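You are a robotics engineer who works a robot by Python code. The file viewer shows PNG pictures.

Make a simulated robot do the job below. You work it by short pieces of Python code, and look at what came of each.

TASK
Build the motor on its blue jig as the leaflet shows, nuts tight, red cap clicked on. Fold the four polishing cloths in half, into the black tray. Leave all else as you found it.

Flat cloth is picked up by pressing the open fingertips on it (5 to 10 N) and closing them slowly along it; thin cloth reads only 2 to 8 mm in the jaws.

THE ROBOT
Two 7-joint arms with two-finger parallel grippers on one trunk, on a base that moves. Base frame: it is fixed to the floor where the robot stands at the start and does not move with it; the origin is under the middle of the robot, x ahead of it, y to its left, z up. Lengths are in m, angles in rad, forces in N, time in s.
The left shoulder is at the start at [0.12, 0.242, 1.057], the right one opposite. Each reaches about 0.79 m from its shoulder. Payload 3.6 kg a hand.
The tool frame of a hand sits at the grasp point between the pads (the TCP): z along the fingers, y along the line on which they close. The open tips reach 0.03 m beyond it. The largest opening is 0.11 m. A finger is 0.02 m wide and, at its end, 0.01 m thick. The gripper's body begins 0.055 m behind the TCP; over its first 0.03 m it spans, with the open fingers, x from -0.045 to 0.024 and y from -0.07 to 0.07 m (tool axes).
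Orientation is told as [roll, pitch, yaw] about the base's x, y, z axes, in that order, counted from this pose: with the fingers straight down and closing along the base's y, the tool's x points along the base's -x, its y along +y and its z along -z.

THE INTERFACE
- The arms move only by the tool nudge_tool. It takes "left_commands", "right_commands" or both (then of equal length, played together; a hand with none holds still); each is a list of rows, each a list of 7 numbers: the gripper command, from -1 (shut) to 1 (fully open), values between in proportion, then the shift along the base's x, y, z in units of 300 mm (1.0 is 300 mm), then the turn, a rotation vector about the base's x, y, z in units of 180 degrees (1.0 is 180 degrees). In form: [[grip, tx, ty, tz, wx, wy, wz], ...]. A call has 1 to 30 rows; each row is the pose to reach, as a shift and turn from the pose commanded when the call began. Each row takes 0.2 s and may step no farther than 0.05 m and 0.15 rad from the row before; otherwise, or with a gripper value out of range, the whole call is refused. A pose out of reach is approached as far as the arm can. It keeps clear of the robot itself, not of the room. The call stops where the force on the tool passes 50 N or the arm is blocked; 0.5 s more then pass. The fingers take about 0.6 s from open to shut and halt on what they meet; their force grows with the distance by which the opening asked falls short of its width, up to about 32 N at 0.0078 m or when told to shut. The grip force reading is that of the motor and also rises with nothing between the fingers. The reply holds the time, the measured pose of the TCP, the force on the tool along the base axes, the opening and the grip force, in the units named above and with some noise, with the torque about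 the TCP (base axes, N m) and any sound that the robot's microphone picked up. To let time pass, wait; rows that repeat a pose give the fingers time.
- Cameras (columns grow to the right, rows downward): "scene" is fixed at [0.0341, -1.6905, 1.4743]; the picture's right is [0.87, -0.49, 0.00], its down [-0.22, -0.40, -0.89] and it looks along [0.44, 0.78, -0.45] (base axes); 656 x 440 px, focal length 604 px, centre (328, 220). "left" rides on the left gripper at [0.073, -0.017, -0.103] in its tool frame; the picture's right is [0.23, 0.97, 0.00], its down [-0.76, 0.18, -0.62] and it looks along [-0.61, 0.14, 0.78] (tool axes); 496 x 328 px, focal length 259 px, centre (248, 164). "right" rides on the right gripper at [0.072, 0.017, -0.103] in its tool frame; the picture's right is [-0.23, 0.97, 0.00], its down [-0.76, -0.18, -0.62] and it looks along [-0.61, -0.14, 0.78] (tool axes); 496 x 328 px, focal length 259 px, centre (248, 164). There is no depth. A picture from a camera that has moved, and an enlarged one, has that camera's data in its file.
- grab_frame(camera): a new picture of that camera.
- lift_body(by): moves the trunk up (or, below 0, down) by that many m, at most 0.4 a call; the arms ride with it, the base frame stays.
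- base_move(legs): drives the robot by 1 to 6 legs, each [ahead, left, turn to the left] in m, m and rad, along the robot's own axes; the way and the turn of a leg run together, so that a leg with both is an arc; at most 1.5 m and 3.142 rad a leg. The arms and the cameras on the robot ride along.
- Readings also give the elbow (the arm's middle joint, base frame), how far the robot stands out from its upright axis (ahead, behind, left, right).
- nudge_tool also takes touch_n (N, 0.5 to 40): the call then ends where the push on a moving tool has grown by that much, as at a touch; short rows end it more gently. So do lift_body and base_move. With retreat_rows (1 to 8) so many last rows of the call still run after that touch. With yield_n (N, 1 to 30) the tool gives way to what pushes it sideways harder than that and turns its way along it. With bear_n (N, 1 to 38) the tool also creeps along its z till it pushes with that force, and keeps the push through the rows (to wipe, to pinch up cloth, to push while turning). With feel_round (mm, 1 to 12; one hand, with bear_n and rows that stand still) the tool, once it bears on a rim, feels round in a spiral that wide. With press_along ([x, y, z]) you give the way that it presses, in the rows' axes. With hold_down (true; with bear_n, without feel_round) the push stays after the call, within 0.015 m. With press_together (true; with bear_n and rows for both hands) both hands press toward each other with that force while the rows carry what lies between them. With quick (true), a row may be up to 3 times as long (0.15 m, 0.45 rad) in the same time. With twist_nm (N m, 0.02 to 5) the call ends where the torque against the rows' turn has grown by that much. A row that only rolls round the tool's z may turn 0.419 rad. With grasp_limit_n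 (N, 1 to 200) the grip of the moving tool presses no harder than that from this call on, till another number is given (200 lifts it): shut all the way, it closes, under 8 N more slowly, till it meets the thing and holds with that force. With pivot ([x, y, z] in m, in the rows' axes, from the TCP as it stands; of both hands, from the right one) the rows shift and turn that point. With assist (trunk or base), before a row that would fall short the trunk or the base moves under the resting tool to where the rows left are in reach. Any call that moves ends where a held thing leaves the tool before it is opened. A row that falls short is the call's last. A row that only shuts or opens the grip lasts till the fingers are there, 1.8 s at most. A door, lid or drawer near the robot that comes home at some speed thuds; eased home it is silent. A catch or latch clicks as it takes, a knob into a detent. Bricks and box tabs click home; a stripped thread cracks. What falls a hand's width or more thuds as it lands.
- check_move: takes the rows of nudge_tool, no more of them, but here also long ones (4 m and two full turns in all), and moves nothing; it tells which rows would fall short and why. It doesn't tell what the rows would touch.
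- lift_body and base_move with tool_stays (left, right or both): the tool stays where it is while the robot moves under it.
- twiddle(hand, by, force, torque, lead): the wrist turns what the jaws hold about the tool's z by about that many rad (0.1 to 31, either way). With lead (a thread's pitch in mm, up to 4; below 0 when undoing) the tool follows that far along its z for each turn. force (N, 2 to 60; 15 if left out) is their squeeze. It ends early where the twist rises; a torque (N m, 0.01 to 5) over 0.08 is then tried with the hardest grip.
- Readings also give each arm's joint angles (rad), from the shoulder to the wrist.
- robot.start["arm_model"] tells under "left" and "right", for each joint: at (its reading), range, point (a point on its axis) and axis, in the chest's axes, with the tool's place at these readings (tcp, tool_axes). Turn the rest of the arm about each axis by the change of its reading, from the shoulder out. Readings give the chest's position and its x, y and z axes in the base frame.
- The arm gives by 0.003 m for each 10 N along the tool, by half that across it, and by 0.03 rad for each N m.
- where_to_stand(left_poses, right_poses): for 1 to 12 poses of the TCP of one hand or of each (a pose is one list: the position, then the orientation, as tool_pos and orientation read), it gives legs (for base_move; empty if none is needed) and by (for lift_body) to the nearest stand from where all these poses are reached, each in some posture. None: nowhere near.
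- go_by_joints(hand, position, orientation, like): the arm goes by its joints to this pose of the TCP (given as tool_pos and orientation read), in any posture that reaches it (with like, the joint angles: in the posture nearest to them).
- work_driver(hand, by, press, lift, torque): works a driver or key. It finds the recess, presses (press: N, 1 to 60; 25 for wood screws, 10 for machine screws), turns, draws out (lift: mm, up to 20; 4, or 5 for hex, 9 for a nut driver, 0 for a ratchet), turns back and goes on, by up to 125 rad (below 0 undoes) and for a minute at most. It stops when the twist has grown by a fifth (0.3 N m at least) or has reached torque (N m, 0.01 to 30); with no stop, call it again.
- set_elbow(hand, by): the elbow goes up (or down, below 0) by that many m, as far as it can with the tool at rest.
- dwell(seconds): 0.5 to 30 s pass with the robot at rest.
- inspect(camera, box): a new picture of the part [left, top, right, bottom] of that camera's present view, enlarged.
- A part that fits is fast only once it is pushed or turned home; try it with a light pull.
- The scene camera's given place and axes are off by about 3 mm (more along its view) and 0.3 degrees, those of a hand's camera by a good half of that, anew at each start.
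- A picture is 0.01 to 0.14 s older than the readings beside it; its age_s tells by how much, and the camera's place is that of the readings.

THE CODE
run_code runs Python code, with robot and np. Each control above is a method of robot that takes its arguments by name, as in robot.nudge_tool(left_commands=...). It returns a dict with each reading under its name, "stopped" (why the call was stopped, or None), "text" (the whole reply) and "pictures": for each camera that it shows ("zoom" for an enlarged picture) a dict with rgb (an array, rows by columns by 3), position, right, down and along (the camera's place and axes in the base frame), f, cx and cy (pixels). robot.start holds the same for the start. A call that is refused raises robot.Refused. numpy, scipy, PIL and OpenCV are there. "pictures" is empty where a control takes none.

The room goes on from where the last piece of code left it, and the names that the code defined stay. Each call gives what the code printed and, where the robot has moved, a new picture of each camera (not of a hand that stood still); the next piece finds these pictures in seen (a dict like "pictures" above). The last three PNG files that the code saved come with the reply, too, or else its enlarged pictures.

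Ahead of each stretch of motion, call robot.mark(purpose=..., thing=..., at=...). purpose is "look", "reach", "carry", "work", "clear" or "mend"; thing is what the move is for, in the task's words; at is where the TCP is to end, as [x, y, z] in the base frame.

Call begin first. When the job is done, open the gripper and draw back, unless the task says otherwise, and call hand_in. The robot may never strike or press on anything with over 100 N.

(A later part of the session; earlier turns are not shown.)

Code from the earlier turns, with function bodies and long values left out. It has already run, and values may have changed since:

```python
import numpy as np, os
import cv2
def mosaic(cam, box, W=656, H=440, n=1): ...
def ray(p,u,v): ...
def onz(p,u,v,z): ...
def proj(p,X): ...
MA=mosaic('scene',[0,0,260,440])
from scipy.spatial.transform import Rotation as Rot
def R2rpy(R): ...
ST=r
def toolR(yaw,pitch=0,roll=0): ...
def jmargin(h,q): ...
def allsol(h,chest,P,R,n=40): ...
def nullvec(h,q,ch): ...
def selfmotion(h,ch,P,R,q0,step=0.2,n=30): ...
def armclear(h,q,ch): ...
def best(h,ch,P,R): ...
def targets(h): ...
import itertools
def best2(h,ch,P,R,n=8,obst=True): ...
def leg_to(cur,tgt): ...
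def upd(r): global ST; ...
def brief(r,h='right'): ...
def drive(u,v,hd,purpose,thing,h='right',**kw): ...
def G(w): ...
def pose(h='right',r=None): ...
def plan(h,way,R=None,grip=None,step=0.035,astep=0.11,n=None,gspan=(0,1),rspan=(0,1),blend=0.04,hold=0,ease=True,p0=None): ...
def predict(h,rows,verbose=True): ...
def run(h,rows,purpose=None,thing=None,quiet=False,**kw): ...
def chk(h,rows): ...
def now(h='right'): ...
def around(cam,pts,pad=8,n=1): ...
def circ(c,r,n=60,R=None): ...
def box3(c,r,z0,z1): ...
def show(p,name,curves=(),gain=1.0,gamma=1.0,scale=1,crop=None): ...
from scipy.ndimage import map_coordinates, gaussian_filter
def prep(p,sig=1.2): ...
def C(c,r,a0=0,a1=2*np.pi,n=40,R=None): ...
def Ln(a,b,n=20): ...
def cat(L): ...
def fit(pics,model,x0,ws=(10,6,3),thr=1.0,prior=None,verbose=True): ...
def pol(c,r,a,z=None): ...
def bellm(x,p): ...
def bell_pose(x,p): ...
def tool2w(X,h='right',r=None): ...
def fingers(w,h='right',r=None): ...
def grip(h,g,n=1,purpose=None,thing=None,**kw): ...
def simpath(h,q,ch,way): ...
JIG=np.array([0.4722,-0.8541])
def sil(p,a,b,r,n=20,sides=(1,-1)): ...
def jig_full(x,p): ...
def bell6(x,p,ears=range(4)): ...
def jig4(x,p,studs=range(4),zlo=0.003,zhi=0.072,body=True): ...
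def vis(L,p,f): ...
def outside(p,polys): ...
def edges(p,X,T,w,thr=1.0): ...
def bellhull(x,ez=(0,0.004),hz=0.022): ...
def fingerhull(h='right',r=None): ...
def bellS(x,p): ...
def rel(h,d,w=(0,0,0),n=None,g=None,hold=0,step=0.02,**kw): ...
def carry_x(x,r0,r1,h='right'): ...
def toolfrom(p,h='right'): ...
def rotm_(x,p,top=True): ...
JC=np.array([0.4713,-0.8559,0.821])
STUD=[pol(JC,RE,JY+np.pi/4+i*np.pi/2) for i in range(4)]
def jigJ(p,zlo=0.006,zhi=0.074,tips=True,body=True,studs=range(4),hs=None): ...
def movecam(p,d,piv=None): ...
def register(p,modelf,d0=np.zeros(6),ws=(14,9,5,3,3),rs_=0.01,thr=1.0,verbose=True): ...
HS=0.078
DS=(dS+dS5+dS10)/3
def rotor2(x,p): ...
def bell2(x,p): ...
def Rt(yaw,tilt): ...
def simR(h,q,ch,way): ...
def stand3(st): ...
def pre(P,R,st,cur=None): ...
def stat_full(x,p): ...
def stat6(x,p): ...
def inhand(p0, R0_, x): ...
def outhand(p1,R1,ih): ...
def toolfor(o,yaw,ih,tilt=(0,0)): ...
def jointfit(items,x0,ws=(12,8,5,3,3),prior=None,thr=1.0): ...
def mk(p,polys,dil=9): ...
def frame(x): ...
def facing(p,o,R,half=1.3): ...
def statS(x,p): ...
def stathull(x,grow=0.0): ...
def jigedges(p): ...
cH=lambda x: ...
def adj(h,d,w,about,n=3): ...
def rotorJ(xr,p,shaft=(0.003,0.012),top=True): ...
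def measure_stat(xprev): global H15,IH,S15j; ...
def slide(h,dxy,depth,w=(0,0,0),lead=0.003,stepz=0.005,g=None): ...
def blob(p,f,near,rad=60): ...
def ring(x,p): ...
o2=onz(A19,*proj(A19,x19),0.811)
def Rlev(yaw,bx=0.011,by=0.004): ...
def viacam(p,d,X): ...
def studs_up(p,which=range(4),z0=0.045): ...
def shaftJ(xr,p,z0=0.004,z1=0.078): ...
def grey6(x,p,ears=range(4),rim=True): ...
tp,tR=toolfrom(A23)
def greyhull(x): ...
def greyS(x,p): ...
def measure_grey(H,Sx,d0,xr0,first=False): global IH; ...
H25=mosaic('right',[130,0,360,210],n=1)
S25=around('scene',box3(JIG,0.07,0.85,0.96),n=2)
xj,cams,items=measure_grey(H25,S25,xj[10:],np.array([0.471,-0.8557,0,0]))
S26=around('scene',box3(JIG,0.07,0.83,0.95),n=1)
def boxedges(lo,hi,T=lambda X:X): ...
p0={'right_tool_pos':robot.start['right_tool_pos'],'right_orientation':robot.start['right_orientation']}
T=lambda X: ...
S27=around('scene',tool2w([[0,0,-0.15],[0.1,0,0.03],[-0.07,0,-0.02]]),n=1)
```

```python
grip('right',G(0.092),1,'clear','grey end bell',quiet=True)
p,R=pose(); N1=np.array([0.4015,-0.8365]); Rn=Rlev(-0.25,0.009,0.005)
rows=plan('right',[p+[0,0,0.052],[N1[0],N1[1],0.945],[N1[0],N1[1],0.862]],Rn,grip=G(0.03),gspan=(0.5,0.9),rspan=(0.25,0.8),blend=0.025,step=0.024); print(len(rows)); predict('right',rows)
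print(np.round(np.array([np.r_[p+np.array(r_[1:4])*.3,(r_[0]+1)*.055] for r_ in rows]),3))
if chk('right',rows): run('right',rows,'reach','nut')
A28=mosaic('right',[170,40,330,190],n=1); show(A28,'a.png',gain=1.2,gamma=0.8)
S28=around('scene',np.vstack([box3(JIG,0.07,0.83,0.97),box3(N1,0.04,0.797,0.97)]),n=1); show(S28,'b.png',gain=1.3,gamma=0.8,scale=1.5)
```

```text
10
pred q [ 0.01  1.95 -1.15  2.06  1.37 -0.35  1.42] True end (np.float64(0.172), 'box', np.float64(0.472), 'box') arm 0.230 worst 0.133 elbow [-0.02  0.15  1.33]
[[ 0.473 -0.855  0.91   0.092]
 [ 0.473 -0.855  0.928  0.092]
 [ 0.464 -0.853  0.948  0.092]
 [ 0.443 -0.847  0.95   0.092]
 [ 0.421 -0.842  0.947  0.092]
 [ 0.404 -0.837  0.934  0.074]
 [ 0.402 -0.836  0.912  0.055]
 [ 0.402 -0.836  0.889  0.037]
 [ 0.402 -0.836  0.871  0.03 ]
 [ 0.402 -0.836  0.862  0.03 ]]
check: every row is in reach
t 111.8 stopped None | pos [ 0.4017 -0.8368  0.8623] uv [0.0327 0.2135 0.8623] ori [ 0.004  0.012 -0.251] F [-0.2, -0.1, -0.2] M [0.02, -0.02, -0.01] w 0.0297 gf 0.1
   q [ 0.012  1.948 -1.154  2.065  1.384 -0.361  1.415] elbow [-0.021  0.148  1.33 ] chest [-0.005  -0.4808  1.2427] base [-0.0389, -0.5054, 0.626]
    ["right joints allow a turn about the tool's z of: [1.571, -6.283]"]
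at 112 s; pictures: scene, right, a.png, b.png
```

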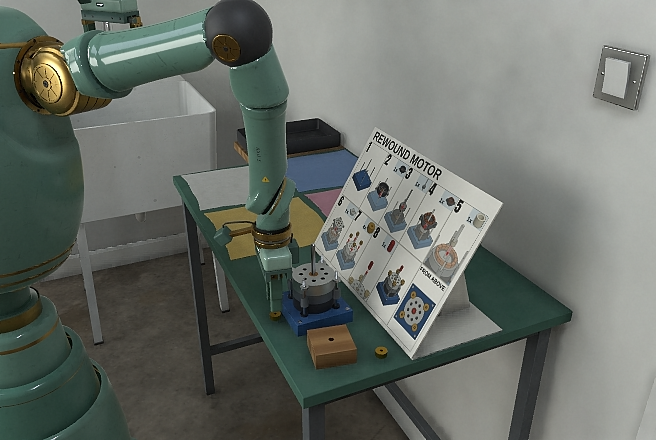

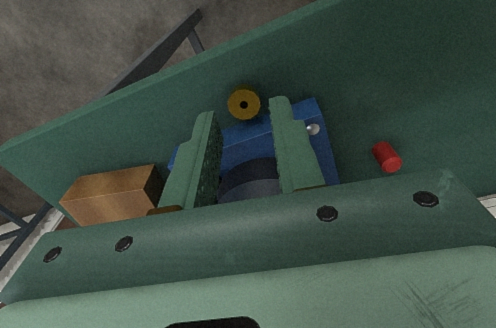

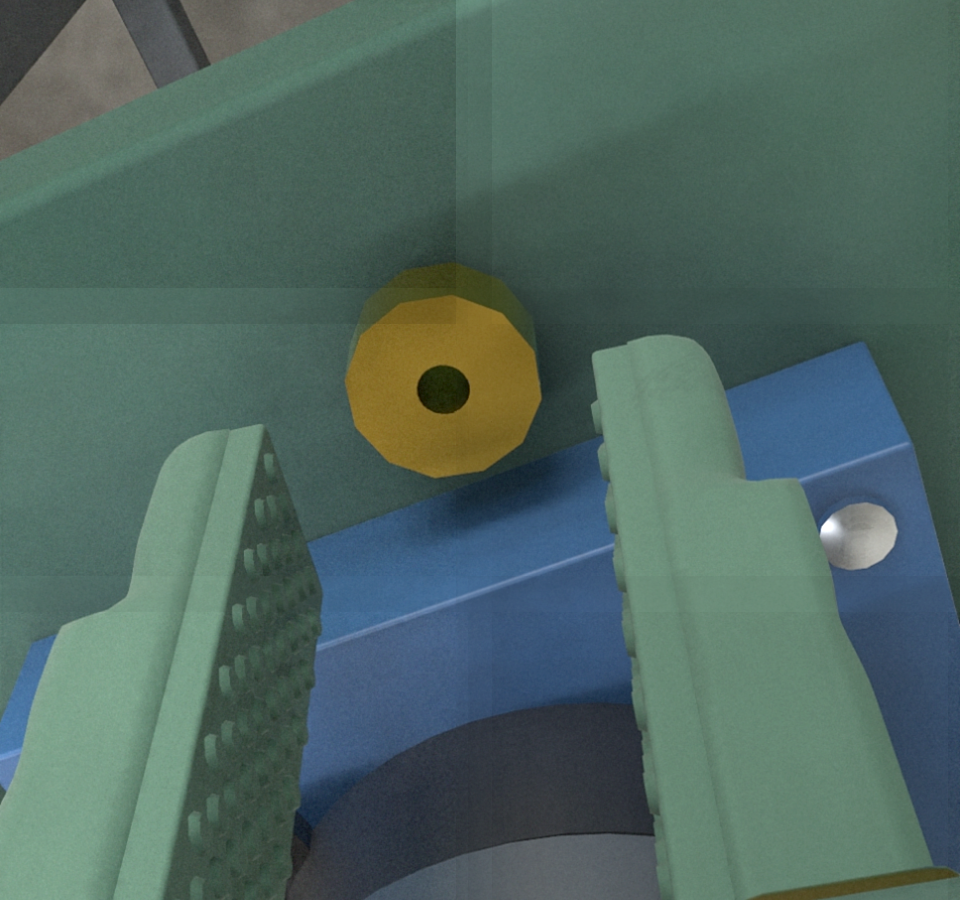

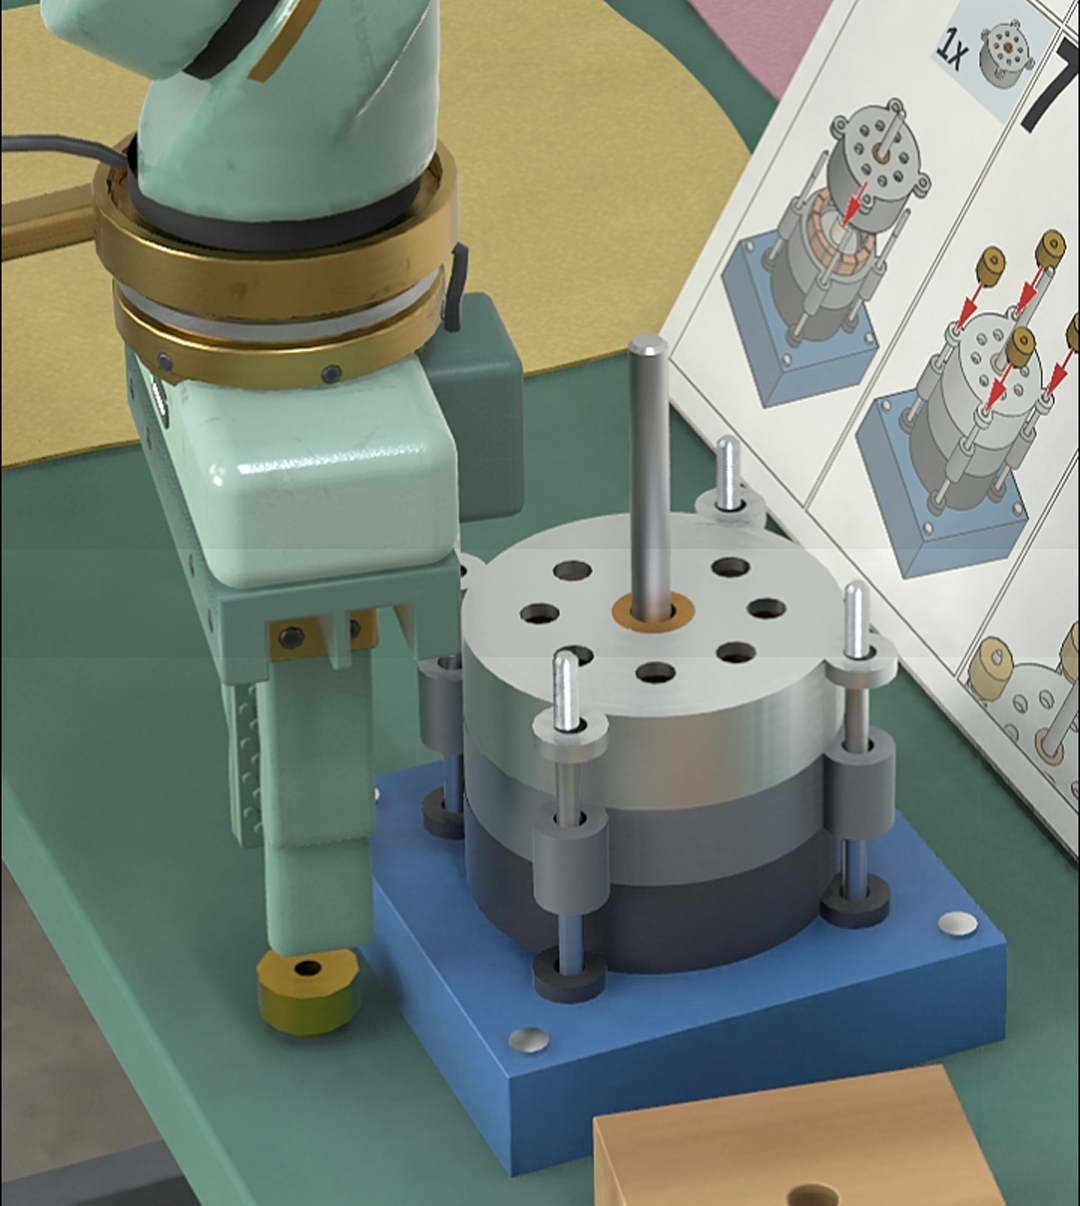

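```python
def nutm(o,ph,R=np.eye(3),rc=0.0104,rh=0.0027,hb=None,p=None):
    V=[np.array(o)+R@pol([0,0,0],rc,ph+i*np.pi/6) for i in range(13)]
    L=[Ln(V[i]+(V[i+1]-V[i])*.15,V[i+1]-(V[i+1]-V[i])*.15,5) for i in range(12)]+[C(o,rh,n=24,R=R)]
    if hb:
        for i in range(12):
            m=(V[i]+V[i+1])/2-o; v=p['position']-o; v=v-R[:,2]*(v@R[:,2])
            if m@v/np.linalg.norm(m)/np.linalg.norm(v)>0.6: L.append(Ln(V[i]-R[:,2]*hb,V[i+1]-R[:,2]*hb,5))
    return L
def phase(p,o,R=np.eye(3),rc=0.0104):
    best_=[]
    for ph in np.arange(0,np.pi/6,0.03):
        X,T=cat(nutm(o,ph,R,rc)[:12]); e,n,ok=edges(p,X,T,6); d=((proj(p,X)-e)*n).sum(1)[ok]; best_.append((np.mean(np.minimum(np.abs(d-np.median(d)),2)),ph))
    return min(best_)[1]
o=onz(A28,443,389,0.8115); ph=phase(A28,o)
xn=fit(A28,lambda x,p:nutm([x[0],x[1],0.8115],x[2],rc=x[3],rh=x[4],hb=x[5],p=p),[o[0],o[1],ph,0.0104,0.0027,0.009],ws=(8,5,3,3))
S28j=movecam(S28,DS); o2=onz(S28j,308/1.5,968/1.5,0.809); print('scene',o2)
tp,tR=toolfrom(A28); print('tool',tp,R2rpy(tR),'nut in tool',tR.T@(np.array([xn[0],xn[1],0.8115])-tp))
# pad corners seen now, to calibrate the grip centre
w=ST['right_grip_width']
def padm(x,p):
    dx,dy,dz,hw,fw=x; L=[]
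    P=lambda a,b,c:tp+tR@np.array([a+dx,b+dy,c+dz])
    L+=[Ln(P(fw,-hw,.028),P(fw,-hw,-.005),30),Ln(P(fw,hw,.028),P(fw,hw,.022),10),Ln(P(fw,-hw-.0003,.03),P(fw,-hw-.0025,.03),8),Ln(P(fw,hw+.0003,.03),P(fw,hw+.0025,.03),8),Ln(P(fw-.002,-hw,.03),P(-fw+.002,-hw,.03),20),Ln(P(-fw,-hw,.028),P(-fw,-hw,.02),10)]
    return L
xp=fit(A28,padm,[0.0005,-0.001,0.0005,w/2+0.0008,0.01],ws=(8,5,3,3))
show(A28,'a.png',[cat(nutm([xn[0],xn[1],0.8115],xn[2],rc=xn[3],rh=xn[4],hb=xn[5],p=A28))[0],(cat(padm(xp,A28))[0],1)],gain=1.2,gamma=0.8,scale=1.5)
```

```text
Traceback (most recent call last):
  File "code74", line 16, in <module>
    xn=fit(A28,lambda x,p:nutm([x[0],x[1],0.8115],x[2],rc=x[3],rh=x[4],hb=x[5],p=p),[o[0],o[1],ph,0.0104,0.0027,0.009],ws=(8,5,3,3))
  File "code22", line 38, in fit
    sol=least_squares(res,x,loss='cauchy',f_scale=max(0.6,w/5),x_scale=1e-3); x=sol.x
  File "code22", line 35, in res
    o=[(((proj(p,cat(model(x_,p))[0])-e)*n).sum(1))[ok] for p,(e,n,ok) in zip(pics,D)]
          ~~~~~~~~~~~~~~~~~~~~~~~~~~~^~
ValueError: operands could not be broadcast together with shapes (99,2) (104,2)
at 112 s; pictures: none, as the robot has not moved
```

```python
def nutm(o,ph,R=np.eye(3),rc=0.0104,rh=0.0027,hb=None,p=None,ph0=None):
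    o=np.array(o,float); V=[o+R@pol([0,0,0],rc,ph+i*np.pi/6) for i in range(13)]
    L=[Ln(V[i]+(V[i+1]-V[i])*.15,V[i+1]-(V[i+1]-V[i])*.15,5) for i in range(12)]+[C(o,rh,n=24,R=R)]
    if hb is not None:
        for i in ph0: L.append(Ln(V[i]-R[:,2]*hb,V[i+1]-R[:,2]*hb,5))
    return L
def nearfaces(p,o,ph,R=np.eye(3)):
    v=R.T@(p['position']-o); a=np.arctan2(v[1],v[0]); return [i for i in range(12) if np.cos(ph+(i+.5)*np.pi/6-a)>0.65]
nf=nearfaces(A28,o,ph)
xn=fit(A28,lambda x,p:nutm([x[0],x[1],0.8115],x[2],rc=x[3],rh=x[4],hb=x[5],ph0=nf),[o[0],o[1],ph,0.0104,0.0027,0.009],ws=(8,5,3,3))
S28j=movecam(S28,DS); o2=onz(S28j,308/1.5,968/1.5,0.809); print('scene',o2)
tp,tR=toolfrom(A28); print('tool',tp,R2rpy(tR),'nut in tool',tR.T@(np.array([xn[0],xn[1],0.8115])-tp))
w=ST['right_grip_width']
def padm(x,p):
    dx,dy,dz,hw,fw=x; L=[]
    P=lambda a,b,c:tp+tR@np.array([a+dx,b+dy,c+dz])
    L+=[Ln(P(fw,-hw,.028),P(fw,-hw,-.005),30),Ln(P(fw,hw,.028),P(fw,hw,.022),10),Ln(P(fw,-hw-.0003,.03),P(fw,-hw-.0025,.03),8),Ln(P(fw,hw+.0003,.03),P(fw,hw+.0025,.03),8),Ln(P(fw-.002,-hw,.03),P(-fw+.002,-hw,.03),20),Ln(P(-fw,-hw,.028),P(-fw,-hw,.02),10)]
    return L
xp=fit(A28,padm,[0.0005,-0.001,0.0005,w/2+0.0008,0.01],ws=(8,5,3,3),prior=lambda x:np.array([x[2]/0.001]))
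show(A28,'a.png',[cat(nutm([xn[0],xn[1],0.8115],xn[2],rc=xn[3],rh=xn[4],hb=xn[5],ph0=nf))[0],(cat(padm(xp,A28))[0],1)],gain=1.2,gamma=0.8,scale=1.5)
```

```text
fit [ 0.3989 -0.8379  0.4708  0.0106  0.0028  0.0091] n 104 inl 104 med 0.13
scene [ 0.3996 -0.8382  0.809 ]
tool [ 0.4006 -0.8367  0.8623] [ 0.0045  0.0123 -0.2498] nut in tool [ 0.0007 -0.0018  0.0509]
fit [ 0.0013 -0.0008  0.      0.0155  0.0097] n 85 inl 84 med 0.15
at 112 s; pictures: a.png
```

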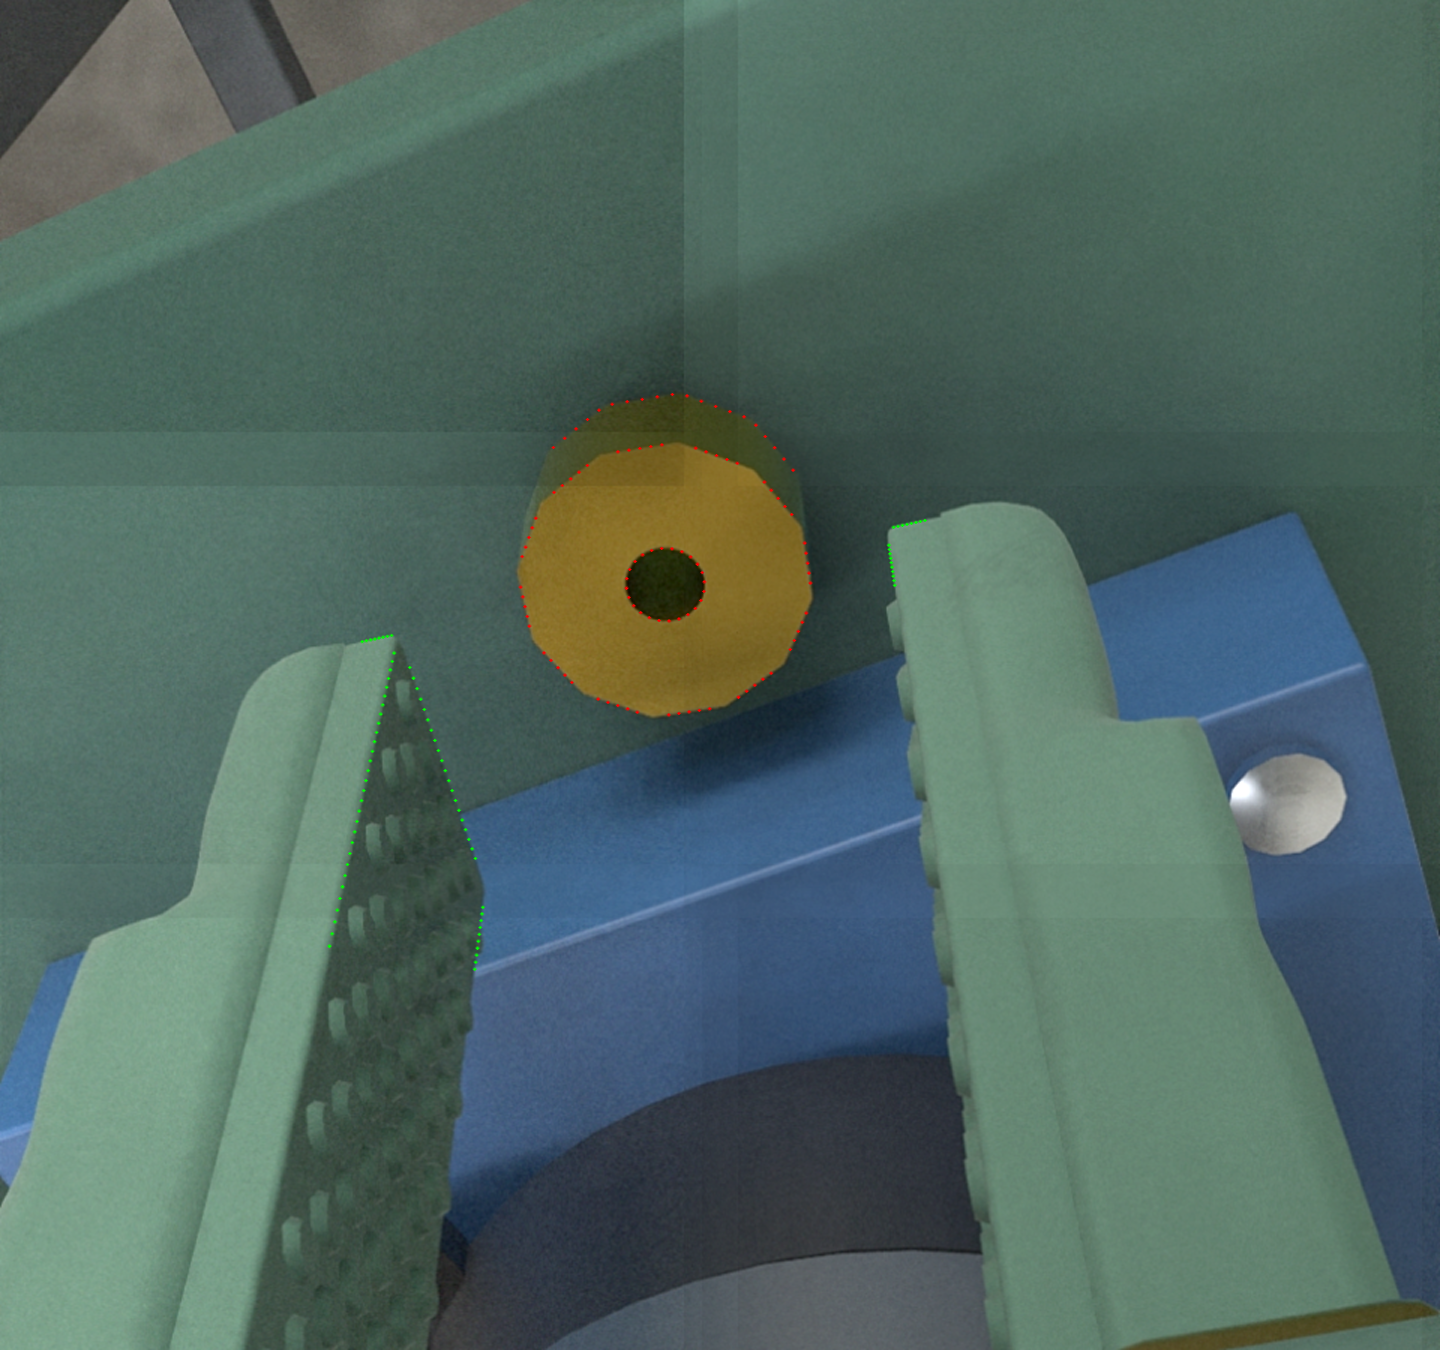

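```python
GO=np.array([0.0012,-0.0009,0]); NZ=0.023
d=np.array([xn[0],xn[1],0.8115])-(tp+tR@(GO+[0,0,NZ])); print(d)
r=run('right',rel('right',d,[0.002,-0.004,0],n=6,ease=False,g=G(0.027)),'reach','nut',touch_n=4)
if not r['stopped']:
    grip('right',-1.0)
    A29=mosaic('right',[200,70,290,170],n=1); show(A29,'a.png',gain=1.4,gamma=0.8,scale=1.5)
```

```text
[-0.0001 -0.0008 -0.0279]
t 113.4 stopped None | pos [ 0.4019 -0.838   0.8343] uv [0.033  0.2123 0.8343] ori [ 0.011  0.007 -0.25 ] F [-0.2, 0.0, -0.1] M [0.01, -0.02, 0.0] w 0.0267 gf 0.1
   q [ 0.019  1.854 -1.166  1.998  1.292 -0.372  1.477] elbow [-0.019  0.141  1.301] chest [-0.005  -0.4809  1.2427] base [-0.0389, -0.5054, 0.626]
    ["right joints allow a turn about the tool's z of: [1.571, -6.283]"]
t 114.0 stopped None | pos [ 0.4017 -0.8376  0.8344] uv [0.0328 0.2127 0.8344] ori [ 0.011  0.007 -0.251] F [0.9, -0.6, 1.3] M [-0.02, -0.03, -0.01] w 0.0189 gf 32.3
   q [ 0.021  1.852 -1.168  2.     1.285 -0.374  1.484] elbow [-0.019  0.14   1.301] chest [-0.005  -0.4807  1.2427] base [-0.0389, -0.5054, 0.626]
    ["right joints allow a turn about the tool's z of: [1.571, -6.283]"]
at 114 s; pictures: scene, right, a.png
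```

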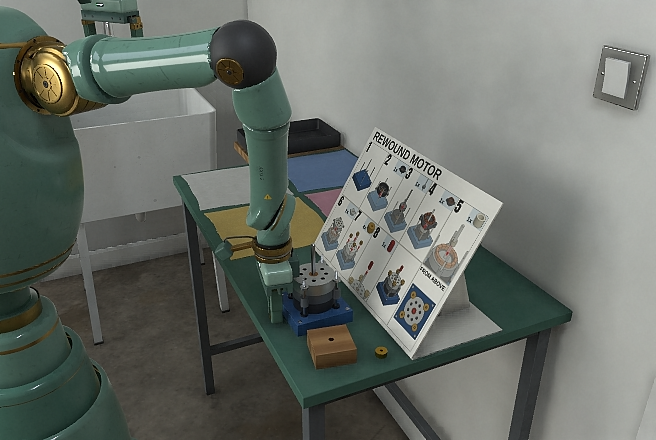

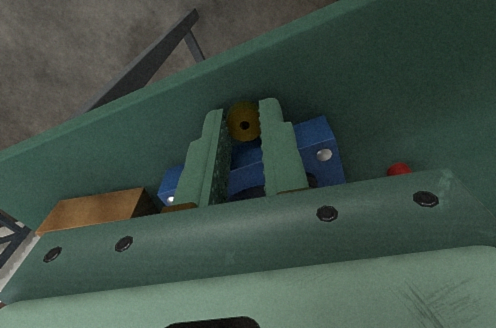

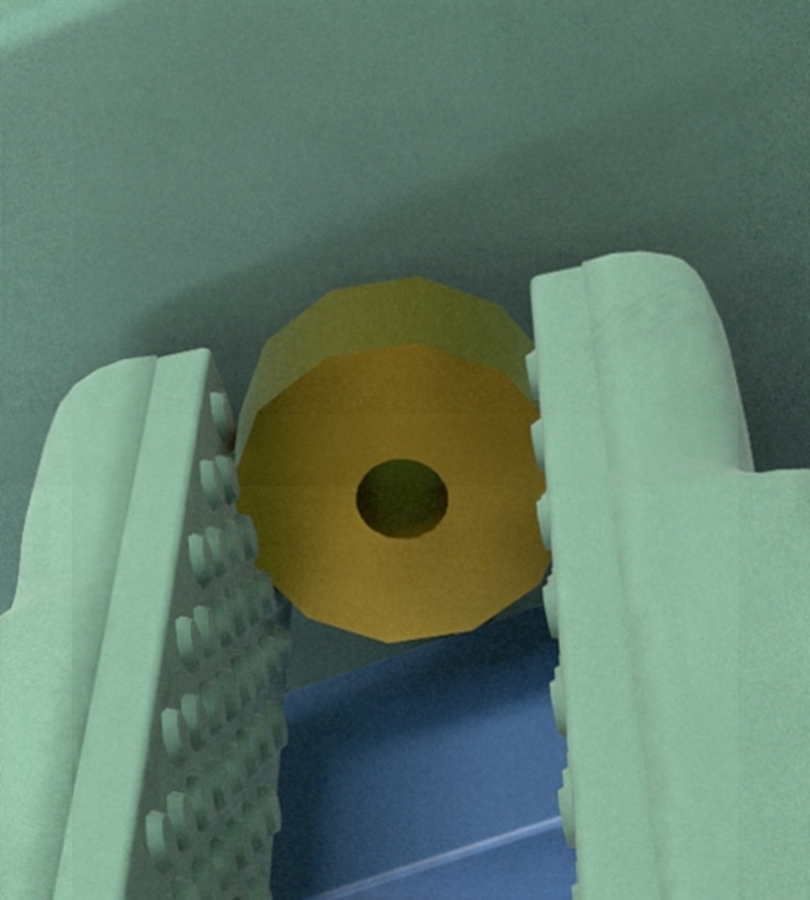

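```python
DH=np.array([0.0,-0.0004,-0.0016,-0.012,-0.0055,0.0008])
def tohand(X,d):
    piv=JC+[0,0,.06]; return piv+Rot.from_rotvec(d[3:6]).as_matrix().T@(np.array(X)-piv-d[:3])
HN=0.013
def nut_target(i,yaw,gap=0.005):
    R=Rot.from_rotvec(-DH[3:6]*[1,1,0]).as_matrix()@toolR(yaw); return tohand(STUD[i]+[0,0,HS+gap],DH)-R@(GO+[0,0,NZ+HN]),R
Pt,Rtg=nut_target(1,-0.1); p,R=pose(); print(Pt)
rows=plan('right',[[p[0],p[1],0.96],[Pt[0],Pt[1],0.96],Pt],Rtg,rspan=(0.45,0.9),blend=0.018,step=0.025); print(len(rows)); predict('right',rows)
if chk('right',rows): run('right',rows,'carry','nut')
H30=mosaic('right',[140,0,400,200],n=1); H30['cam']='H'; show(H30,'a.png',gain=1.2,gamma=0.8)
S30=around('scene',box3(JIG,0.07,0.85,0.96),n=2); S30['cam']='S'; show(S30,'b.png',gain=1.3,gamma=0.8,scale=1.5)
```

```text
[ 0.444  -0.8212  0.9422]
9
pred q [ 0.1   2.15 -1.05  2.1   1.98 -0.51  0.86] True end (np.float64(0.176), 'box', np.float64(0.431), 'box') arm 0.234 worst 0.163 elbow [-0.04  0.16  1.39]
check: every row is in reach
t 116.3 stopped None | pos [ 0.4435 -0.8216  0.9418] uv [0.0732 0.232  0.9418] ori [ 0.01   0.007 -0.098] F [-0.4, 0.3, -0.6] M [-0.01, -0.05, -0.01] w 0.0189 gf 32.2
   q [ 0.094  2.149 -1.045  2.101  1.972 -0.508  0.86 ] elbow [-0.04   0.164  1.39 ] chest [-0.0049 -0.4809  1.2427] base [-0.0389, -0.5054, 0.626]
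    ["right joints allow a turn about the tool's z of: [2.967, -4.014]"]
at 116 s; pictures: scene, right, a.png, b.png
```

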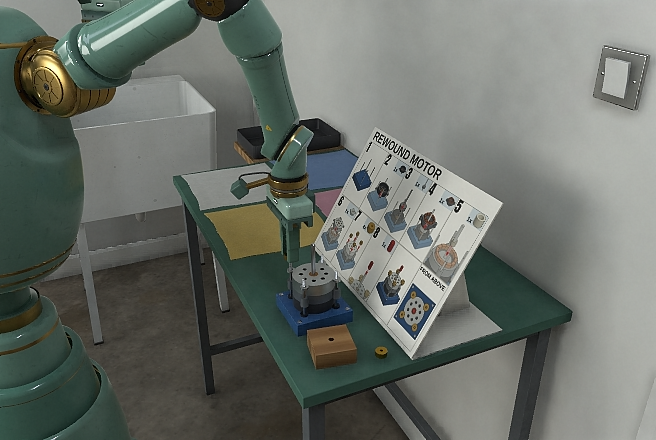

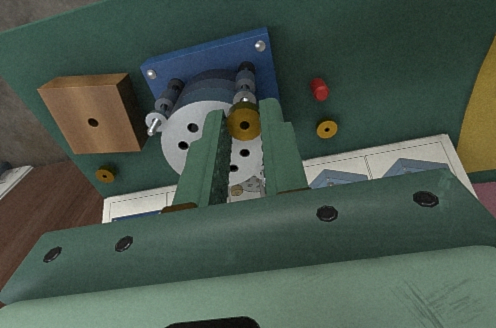

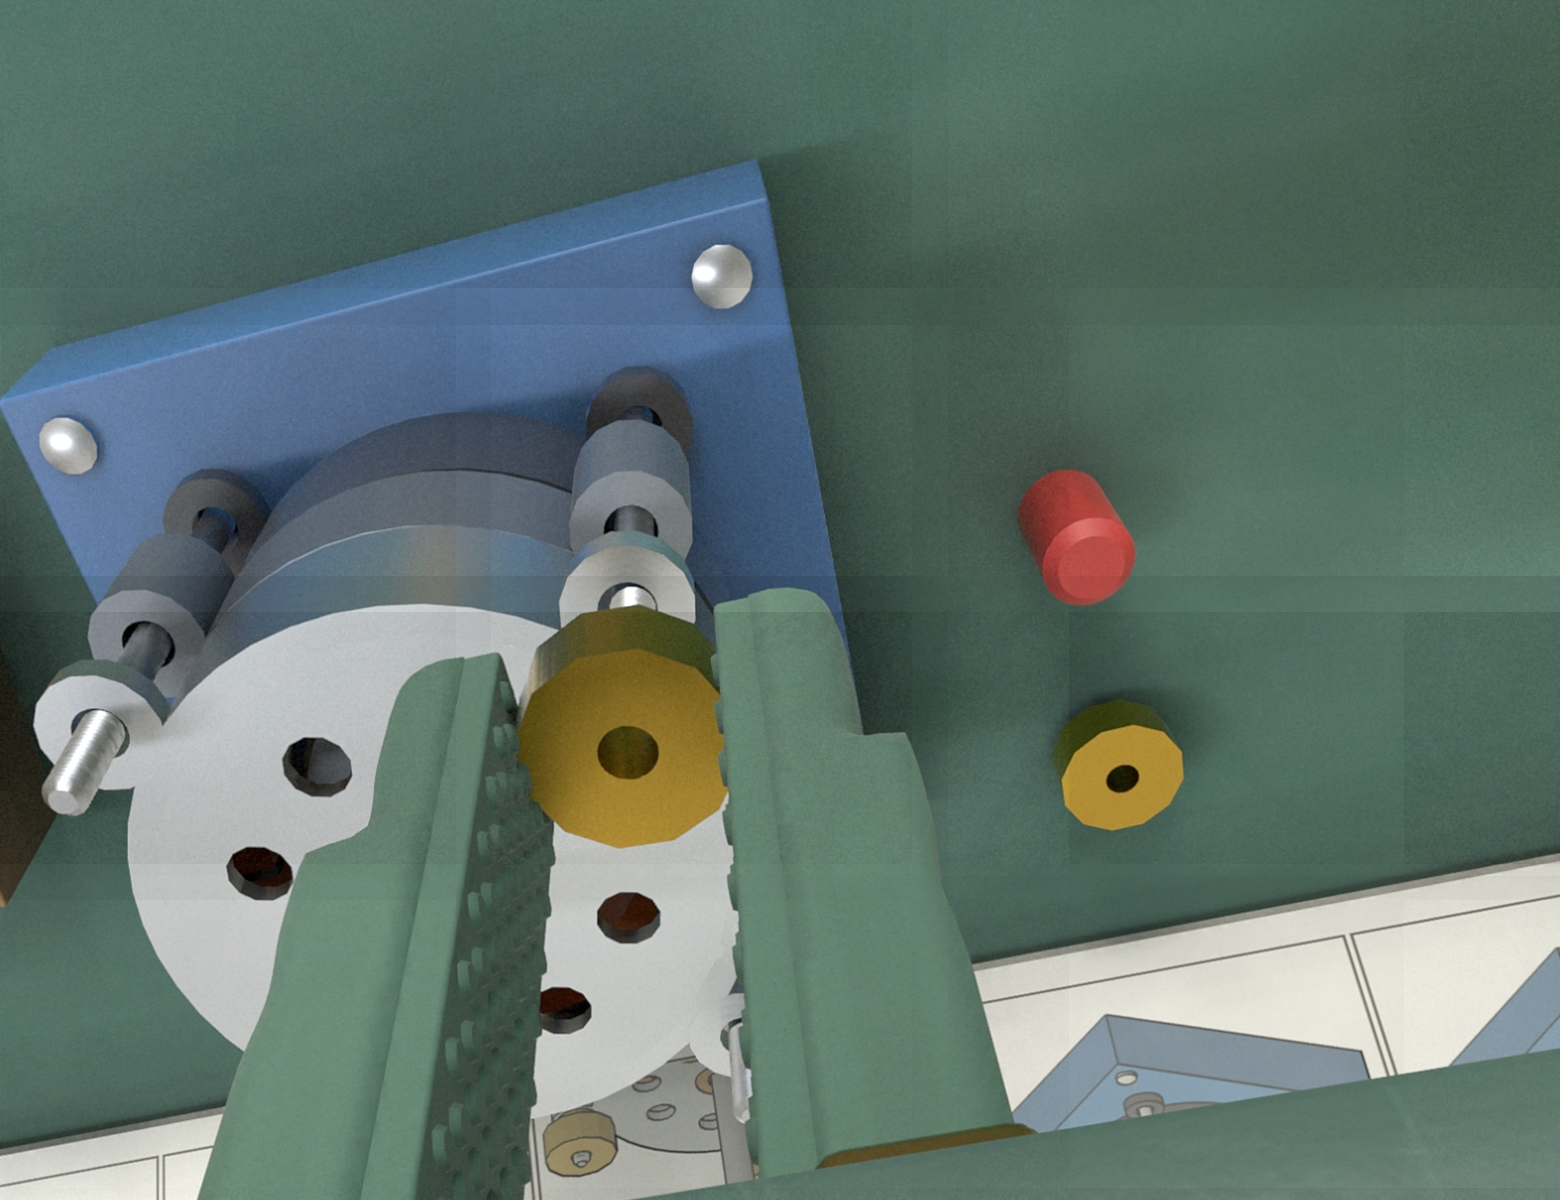

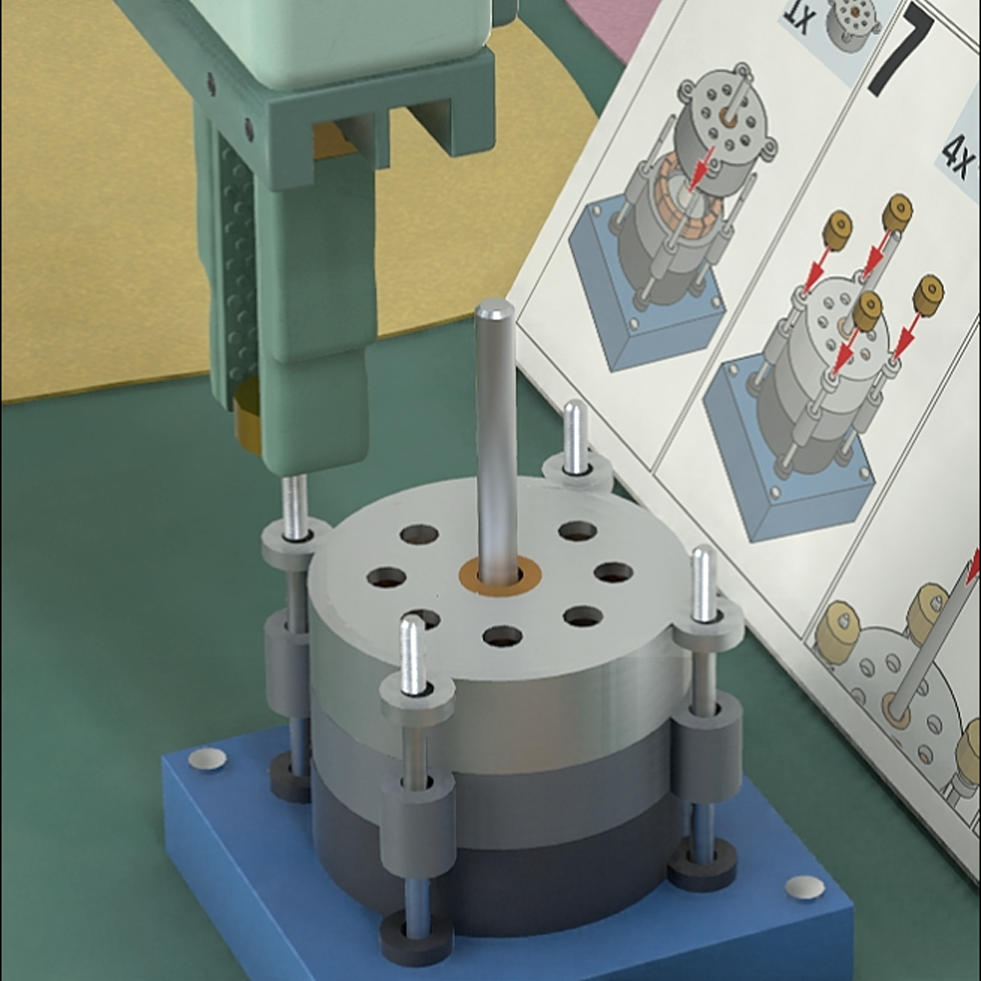

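```python
RC=0.0106
def ray_mask(p,polys,dil=9): return mk(p,polys,dil)
def nut_in_hand(H,guess=None):
    tp,tR=toolfrom(H); H['mask']=mk(H,fingerhull()[:2],5)
    Rn=tR@np.diag([1,-1,-1.])   # z up
    g=np.r_[GO[:2],NZ] if guess is None else guess
    im=H['rgb'].astype(float); c=proj(H,tp+tR@g); 
    # dark hole nearest the guess
    sub=im[int(c[1])-70:int(c[1])+70,int(c[0])-60:int(c[0])+60].sum(-1); sub=gaussian_filter(sub,3); m=(sub<np.percentile(sub,5)*0.5+np.median(sub)*0.5).astype(np.uint8)
    n,lab,stt,cen=cv2.connectedComponentsWithStats(m); i=min(range(1,n),key=lambda i:np.linalg.norm(cen[i]-[60,70])+(1e3 if stt[i,4]<500 else 0))
    o_,d_=ray(H,int(c[0])-60+cen[i][0]+.5,int(c[1])-70+cen[i][1]+.5); o_=tR.T@(o_-tp); d_=tR.T@d_; g=o_+d_*(g[2]-o_[2])/d_[2]
    ph=phase(H,tp+tR@g,Rn,RC); nf=nearfaces(H,tp+tR@g,ph,Rn)
    def mod(x,p): return nutm(tp+tR@x[:3],x[3],Rot.from_rotvec(tR@[0,x[4],0]).as_matrix()@Rn,RC,0.0028,0.0091,ph0=nf)
    x=fit(H,mod,np.r_[g,ph,0],ws=(8,5,3,3),prior=lambda x:np.array([x[4]/0.02]))
    return x,mod,tp,tR
XG=np.array([0.4716,-0.8562,-0.079,0.883,0,0])
def stackhull(z0=0.0): return [box3(JC,0.0395,JC[2]+z0,JC[2]+0.062)]+[box3(e,0.0078,JC[2]+z0,JC[2]+0.062) for e in STUD]+[box3(e,0.003,JC[2],JC[2]+HS) for e in STUD]+[box3(JC,0.0045,JC[2],0.947)]
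def reg_stack(H,d0,nuts=(),extra=(),free=False,Sj=None,ws=(14,9,5,3,3)):
    global XG
    fh=fingerhull()+list(extra); toH=lambda P:np.array([tohand(X,d0) for X in P])
    nh=[toH(box3(STUD[i],0.011,0.883,0.90)) for i in nuts]
    mE=mk(H,[toH(b) for b in stackhull()]+fh+nh); mG=mk(H,fh+nh+[toH(box3(JC,0.0045,0.883,0.947))]+[toH(box3(e,0.003,0.883,0.899)) for e in STUD]); mT=mk(H,fh+nh)
    c=lambda x:x[:6]
    items=[(H,c,lambda x,p:jigedges(p),mE),(H,c,lambda x,p:grey6(x[6:12],p),mG),(H,c,lambda x,p:studs_up(p,[i for i in range(4) if i not in nuts],0.065),mT)]
    if Sj is not None: items.append((Sj,None,lambda x,p:greyS(x[6:12],p),mk(Sj,fh+[box3(STUD[i],0.011,0.883,0.90) for i in nuts]+[box3(JC,0.0045,0.883,0.947)]+[box3(e,0.003,0.883,0.899) for e in STUD])))
    xg0=XG.copy(); sg=np.array([0.0005,0.0005,0.01,0.0003,0.003,0.003])
    xj,cams=jointfit(items,np.r_[d0,XG],ws=ws,prior=lambda x:np.r_[(x[3:6]-d0[3:6])/0.004,(x[6:12]-xg0)/sg])
    print('cam',xj[:6],'bell',xj[6:]); 
    if free: XG=xj[6:12].copy()
    return xj,cams
def nut_check(i,nuts=(),H=None,Sx=None,show_=True):
    global DH
    if H is None:
        H=mosaic('right',[120,0,400,200],n=1); H['cam']='H'; Sx=around('scene',box3(JIG,0.07,0.85,0.96),n=2); Sx['cam']='S'
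    x,mod,tp,tR=nut_in_hand(H); top=tp+tR@x[:3]; ax=Rot.from_rotvec(tR@[0,x[4],0]).as_matrix()@tR[:,2]
    Sj=movecam(Sx,DS)
    xj,cams=reg_stack(H,DH,nuts,extra=[box3(top,0.0112,top[2]-0.01,top[2])],free=True,Sj=Sj); d=xj[:6]; DH=d.copy()
    topJ=viacam(H,d,top); botJ=viacam(H,d,top+ax*HN); tip=STUD[i]+[0,0,HS]
    need=tip-botJ; axJ=(topJ-botJ)/HN; tz=Rot.from_rotvec(d[3:]).as_matrix()@tR[:,2]
    print('nut in tool',x,'need',need,'nut axis',axJ,'tool z',tz)
    if show_:
        show(cams[0],'a.png',[cat(jigedges(0)+grey6(xj[6:],cams[0])+studs_up(cams[0],range(4),0.065))[0],(np.array([viacam(H,d,X) for X in cat(mod(x,H))[0]]),2)],gain=1.2,gamma=0.8)
        c=proj(Sj,botJ)*3; show(Sj,'b.png',[(circ(topJ,RC,40),2),(circ(topJ-[0,0,0.0091],RC,40),2)],gain=1.3,gamma=0.8,scale=3,crop=(max(0,int(c[0])-300),max(0,int(c[1])-300),int(c[0])+300,int(c[1])+300))
    return need,tz,x
need,tz,xn=nut_check(1,H=H30,Sx=S30)
```

```text
fit [ 0.0014 -0.0009  0.0235  0.2013 -0.0027] n 75 inl 75 med 0.14
parts [(206, 206, 0.12), (122, 97, 0.43), (85, 55, 0.7), (158, 147, 0.37)]
cam [ 0.0006  0.     -0.0016 -0.0127 -0.008   0.0021] bell [ 0.4716 -0.8563 -0.0794  0.8834 -0.0033 -0.0014]
nut in tool [ 0.0014 -0.0009  0.0235  0.2013 -0.0027] need [ 0.001  -0.0002 -0.0043] nut axis [-0.0039  0.0023  1.    ] tool z [ 0.0012 -0.002  -1.    ]
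at 116 s; pictures: a.png, b.png
```

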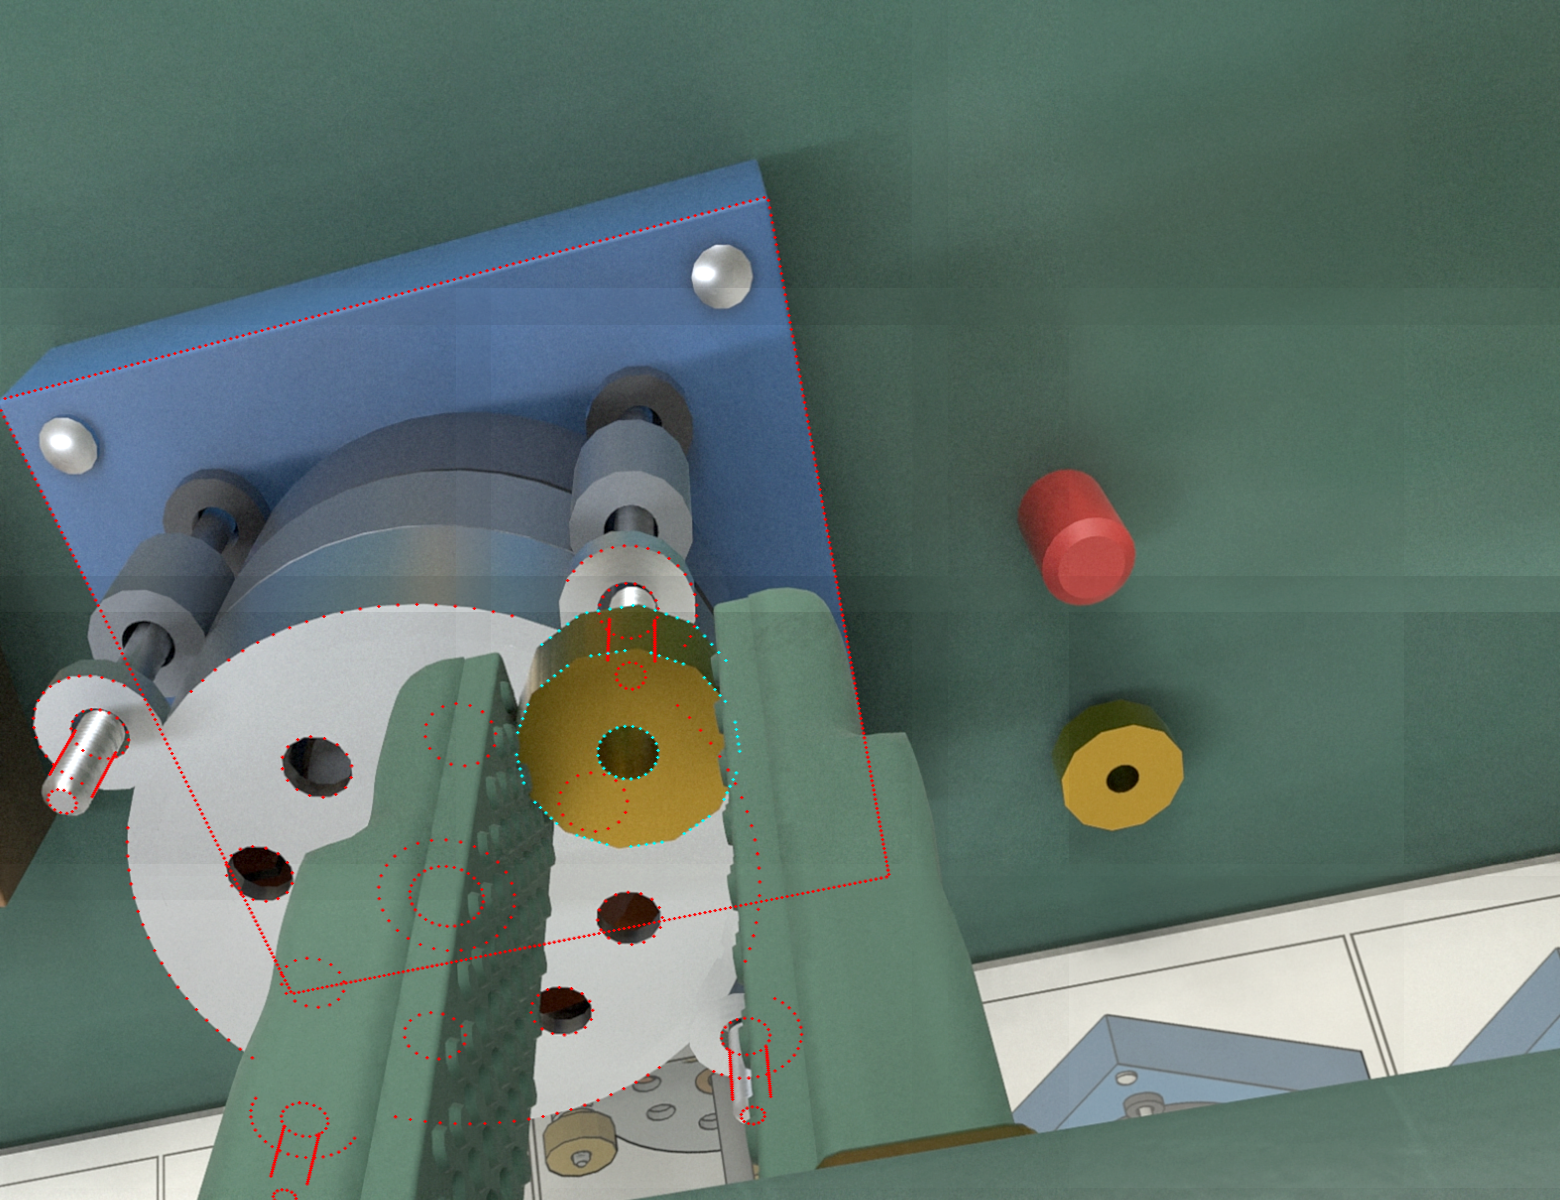

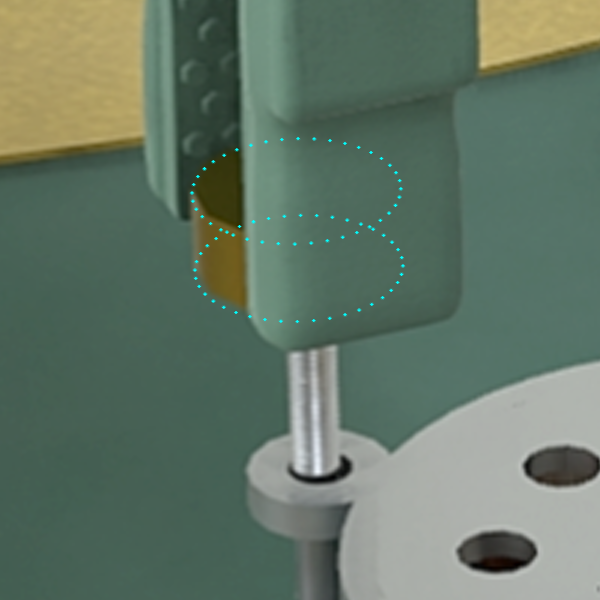

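```python
z0=pose()[0][2]
rows=slide('right',need[:2],0.014,lead=0.002,stepz=0.002)
r=run('right',rows,'carry','nut',touch_n=3)
print('went',z0-pose()[0][2],'past tip',z0-pose()[0][2]+need[2])
```

```text
t 118.3 stopped None | pos [ 0.4451 -0.8216  0.9284] uv [0.0748 0.2321 0.9284] ori [ 0.008  0.007 -0.098] F [-0.2, 0.1, -0.5] M [-0.01, -0.04, 0.0] w 0.0189 gf 32.3
   q [ 0.058  2.11  -1.03   2.079  1.918 -0.489  0.897] elbow [-0.033  0.164  1.379] chest [-0.005  -0.4807  1.2427] base [-0.0389, -0.5054, 0.626]
    ["right joints allow a turn about the tool's z of: [2.967, -4.014]"]
went 0.013399999999999967 past tip 0.00908136007878857
at 118 s; pictures: scene, right
```

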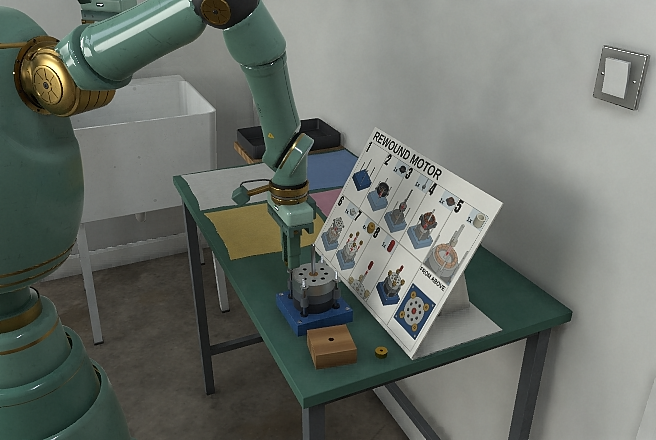

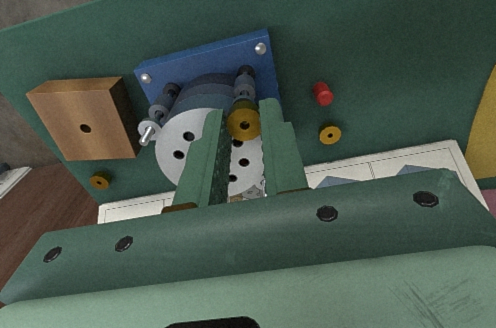

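```python
rows=[[-1,0,0,-z/.3,0,0,0] for z in np.arange(0.0015,0.0091,0.0015)]
r=run('right',rows,'carry','nut',touch_n=3)
print('past tip',z0-pose()[0][2]+need[2])
H31=mosaic('right',[200,70,290,170],n=1); show(H31,'a.png',gain=1.4,gamma=0.8,scale=1.5)
S31=around('scene',box3(STUD[1],0.02,0.875,0.91),n=2); show(S31,'b.png',gain=1.3,gamma=0.8,scale=2)
```

```text
t 119.6 stopped stopped in row 4 (right hand): the force on the tool changed by as much as was asked; the commanded pose now lies on the row's line, as far along as the tool got | pos [ 0.4447 -0.8218  0.9249] uv [0.0744 0.2319 0.9249] ori [ 0.009  0.007 -0.099] F [-1.3, 0.3, -1.9] M [0.0, -0.01, -0.03] w 0.0189 gf 32.4
   q [ 0.049  2.1   -1.026  2.072  1.908 -0.485  0.906] elbow [-0.031  0.163  1.376] chest [-0.0051 -0.4807  1.2427] base [-0.0389, -0.5054, 0.626]
    ["right joints allow a turn about the tool's z of: [2.967, -4.014]", "stopped in row 4 (right hand): the force on the tool changed by as much as was asked; the commanded pose now lies on the row's line, as far along as the tool got"]
past tip 0.012581360078788517
at 120 s; pictures: scene, right, a.png, b.png
```

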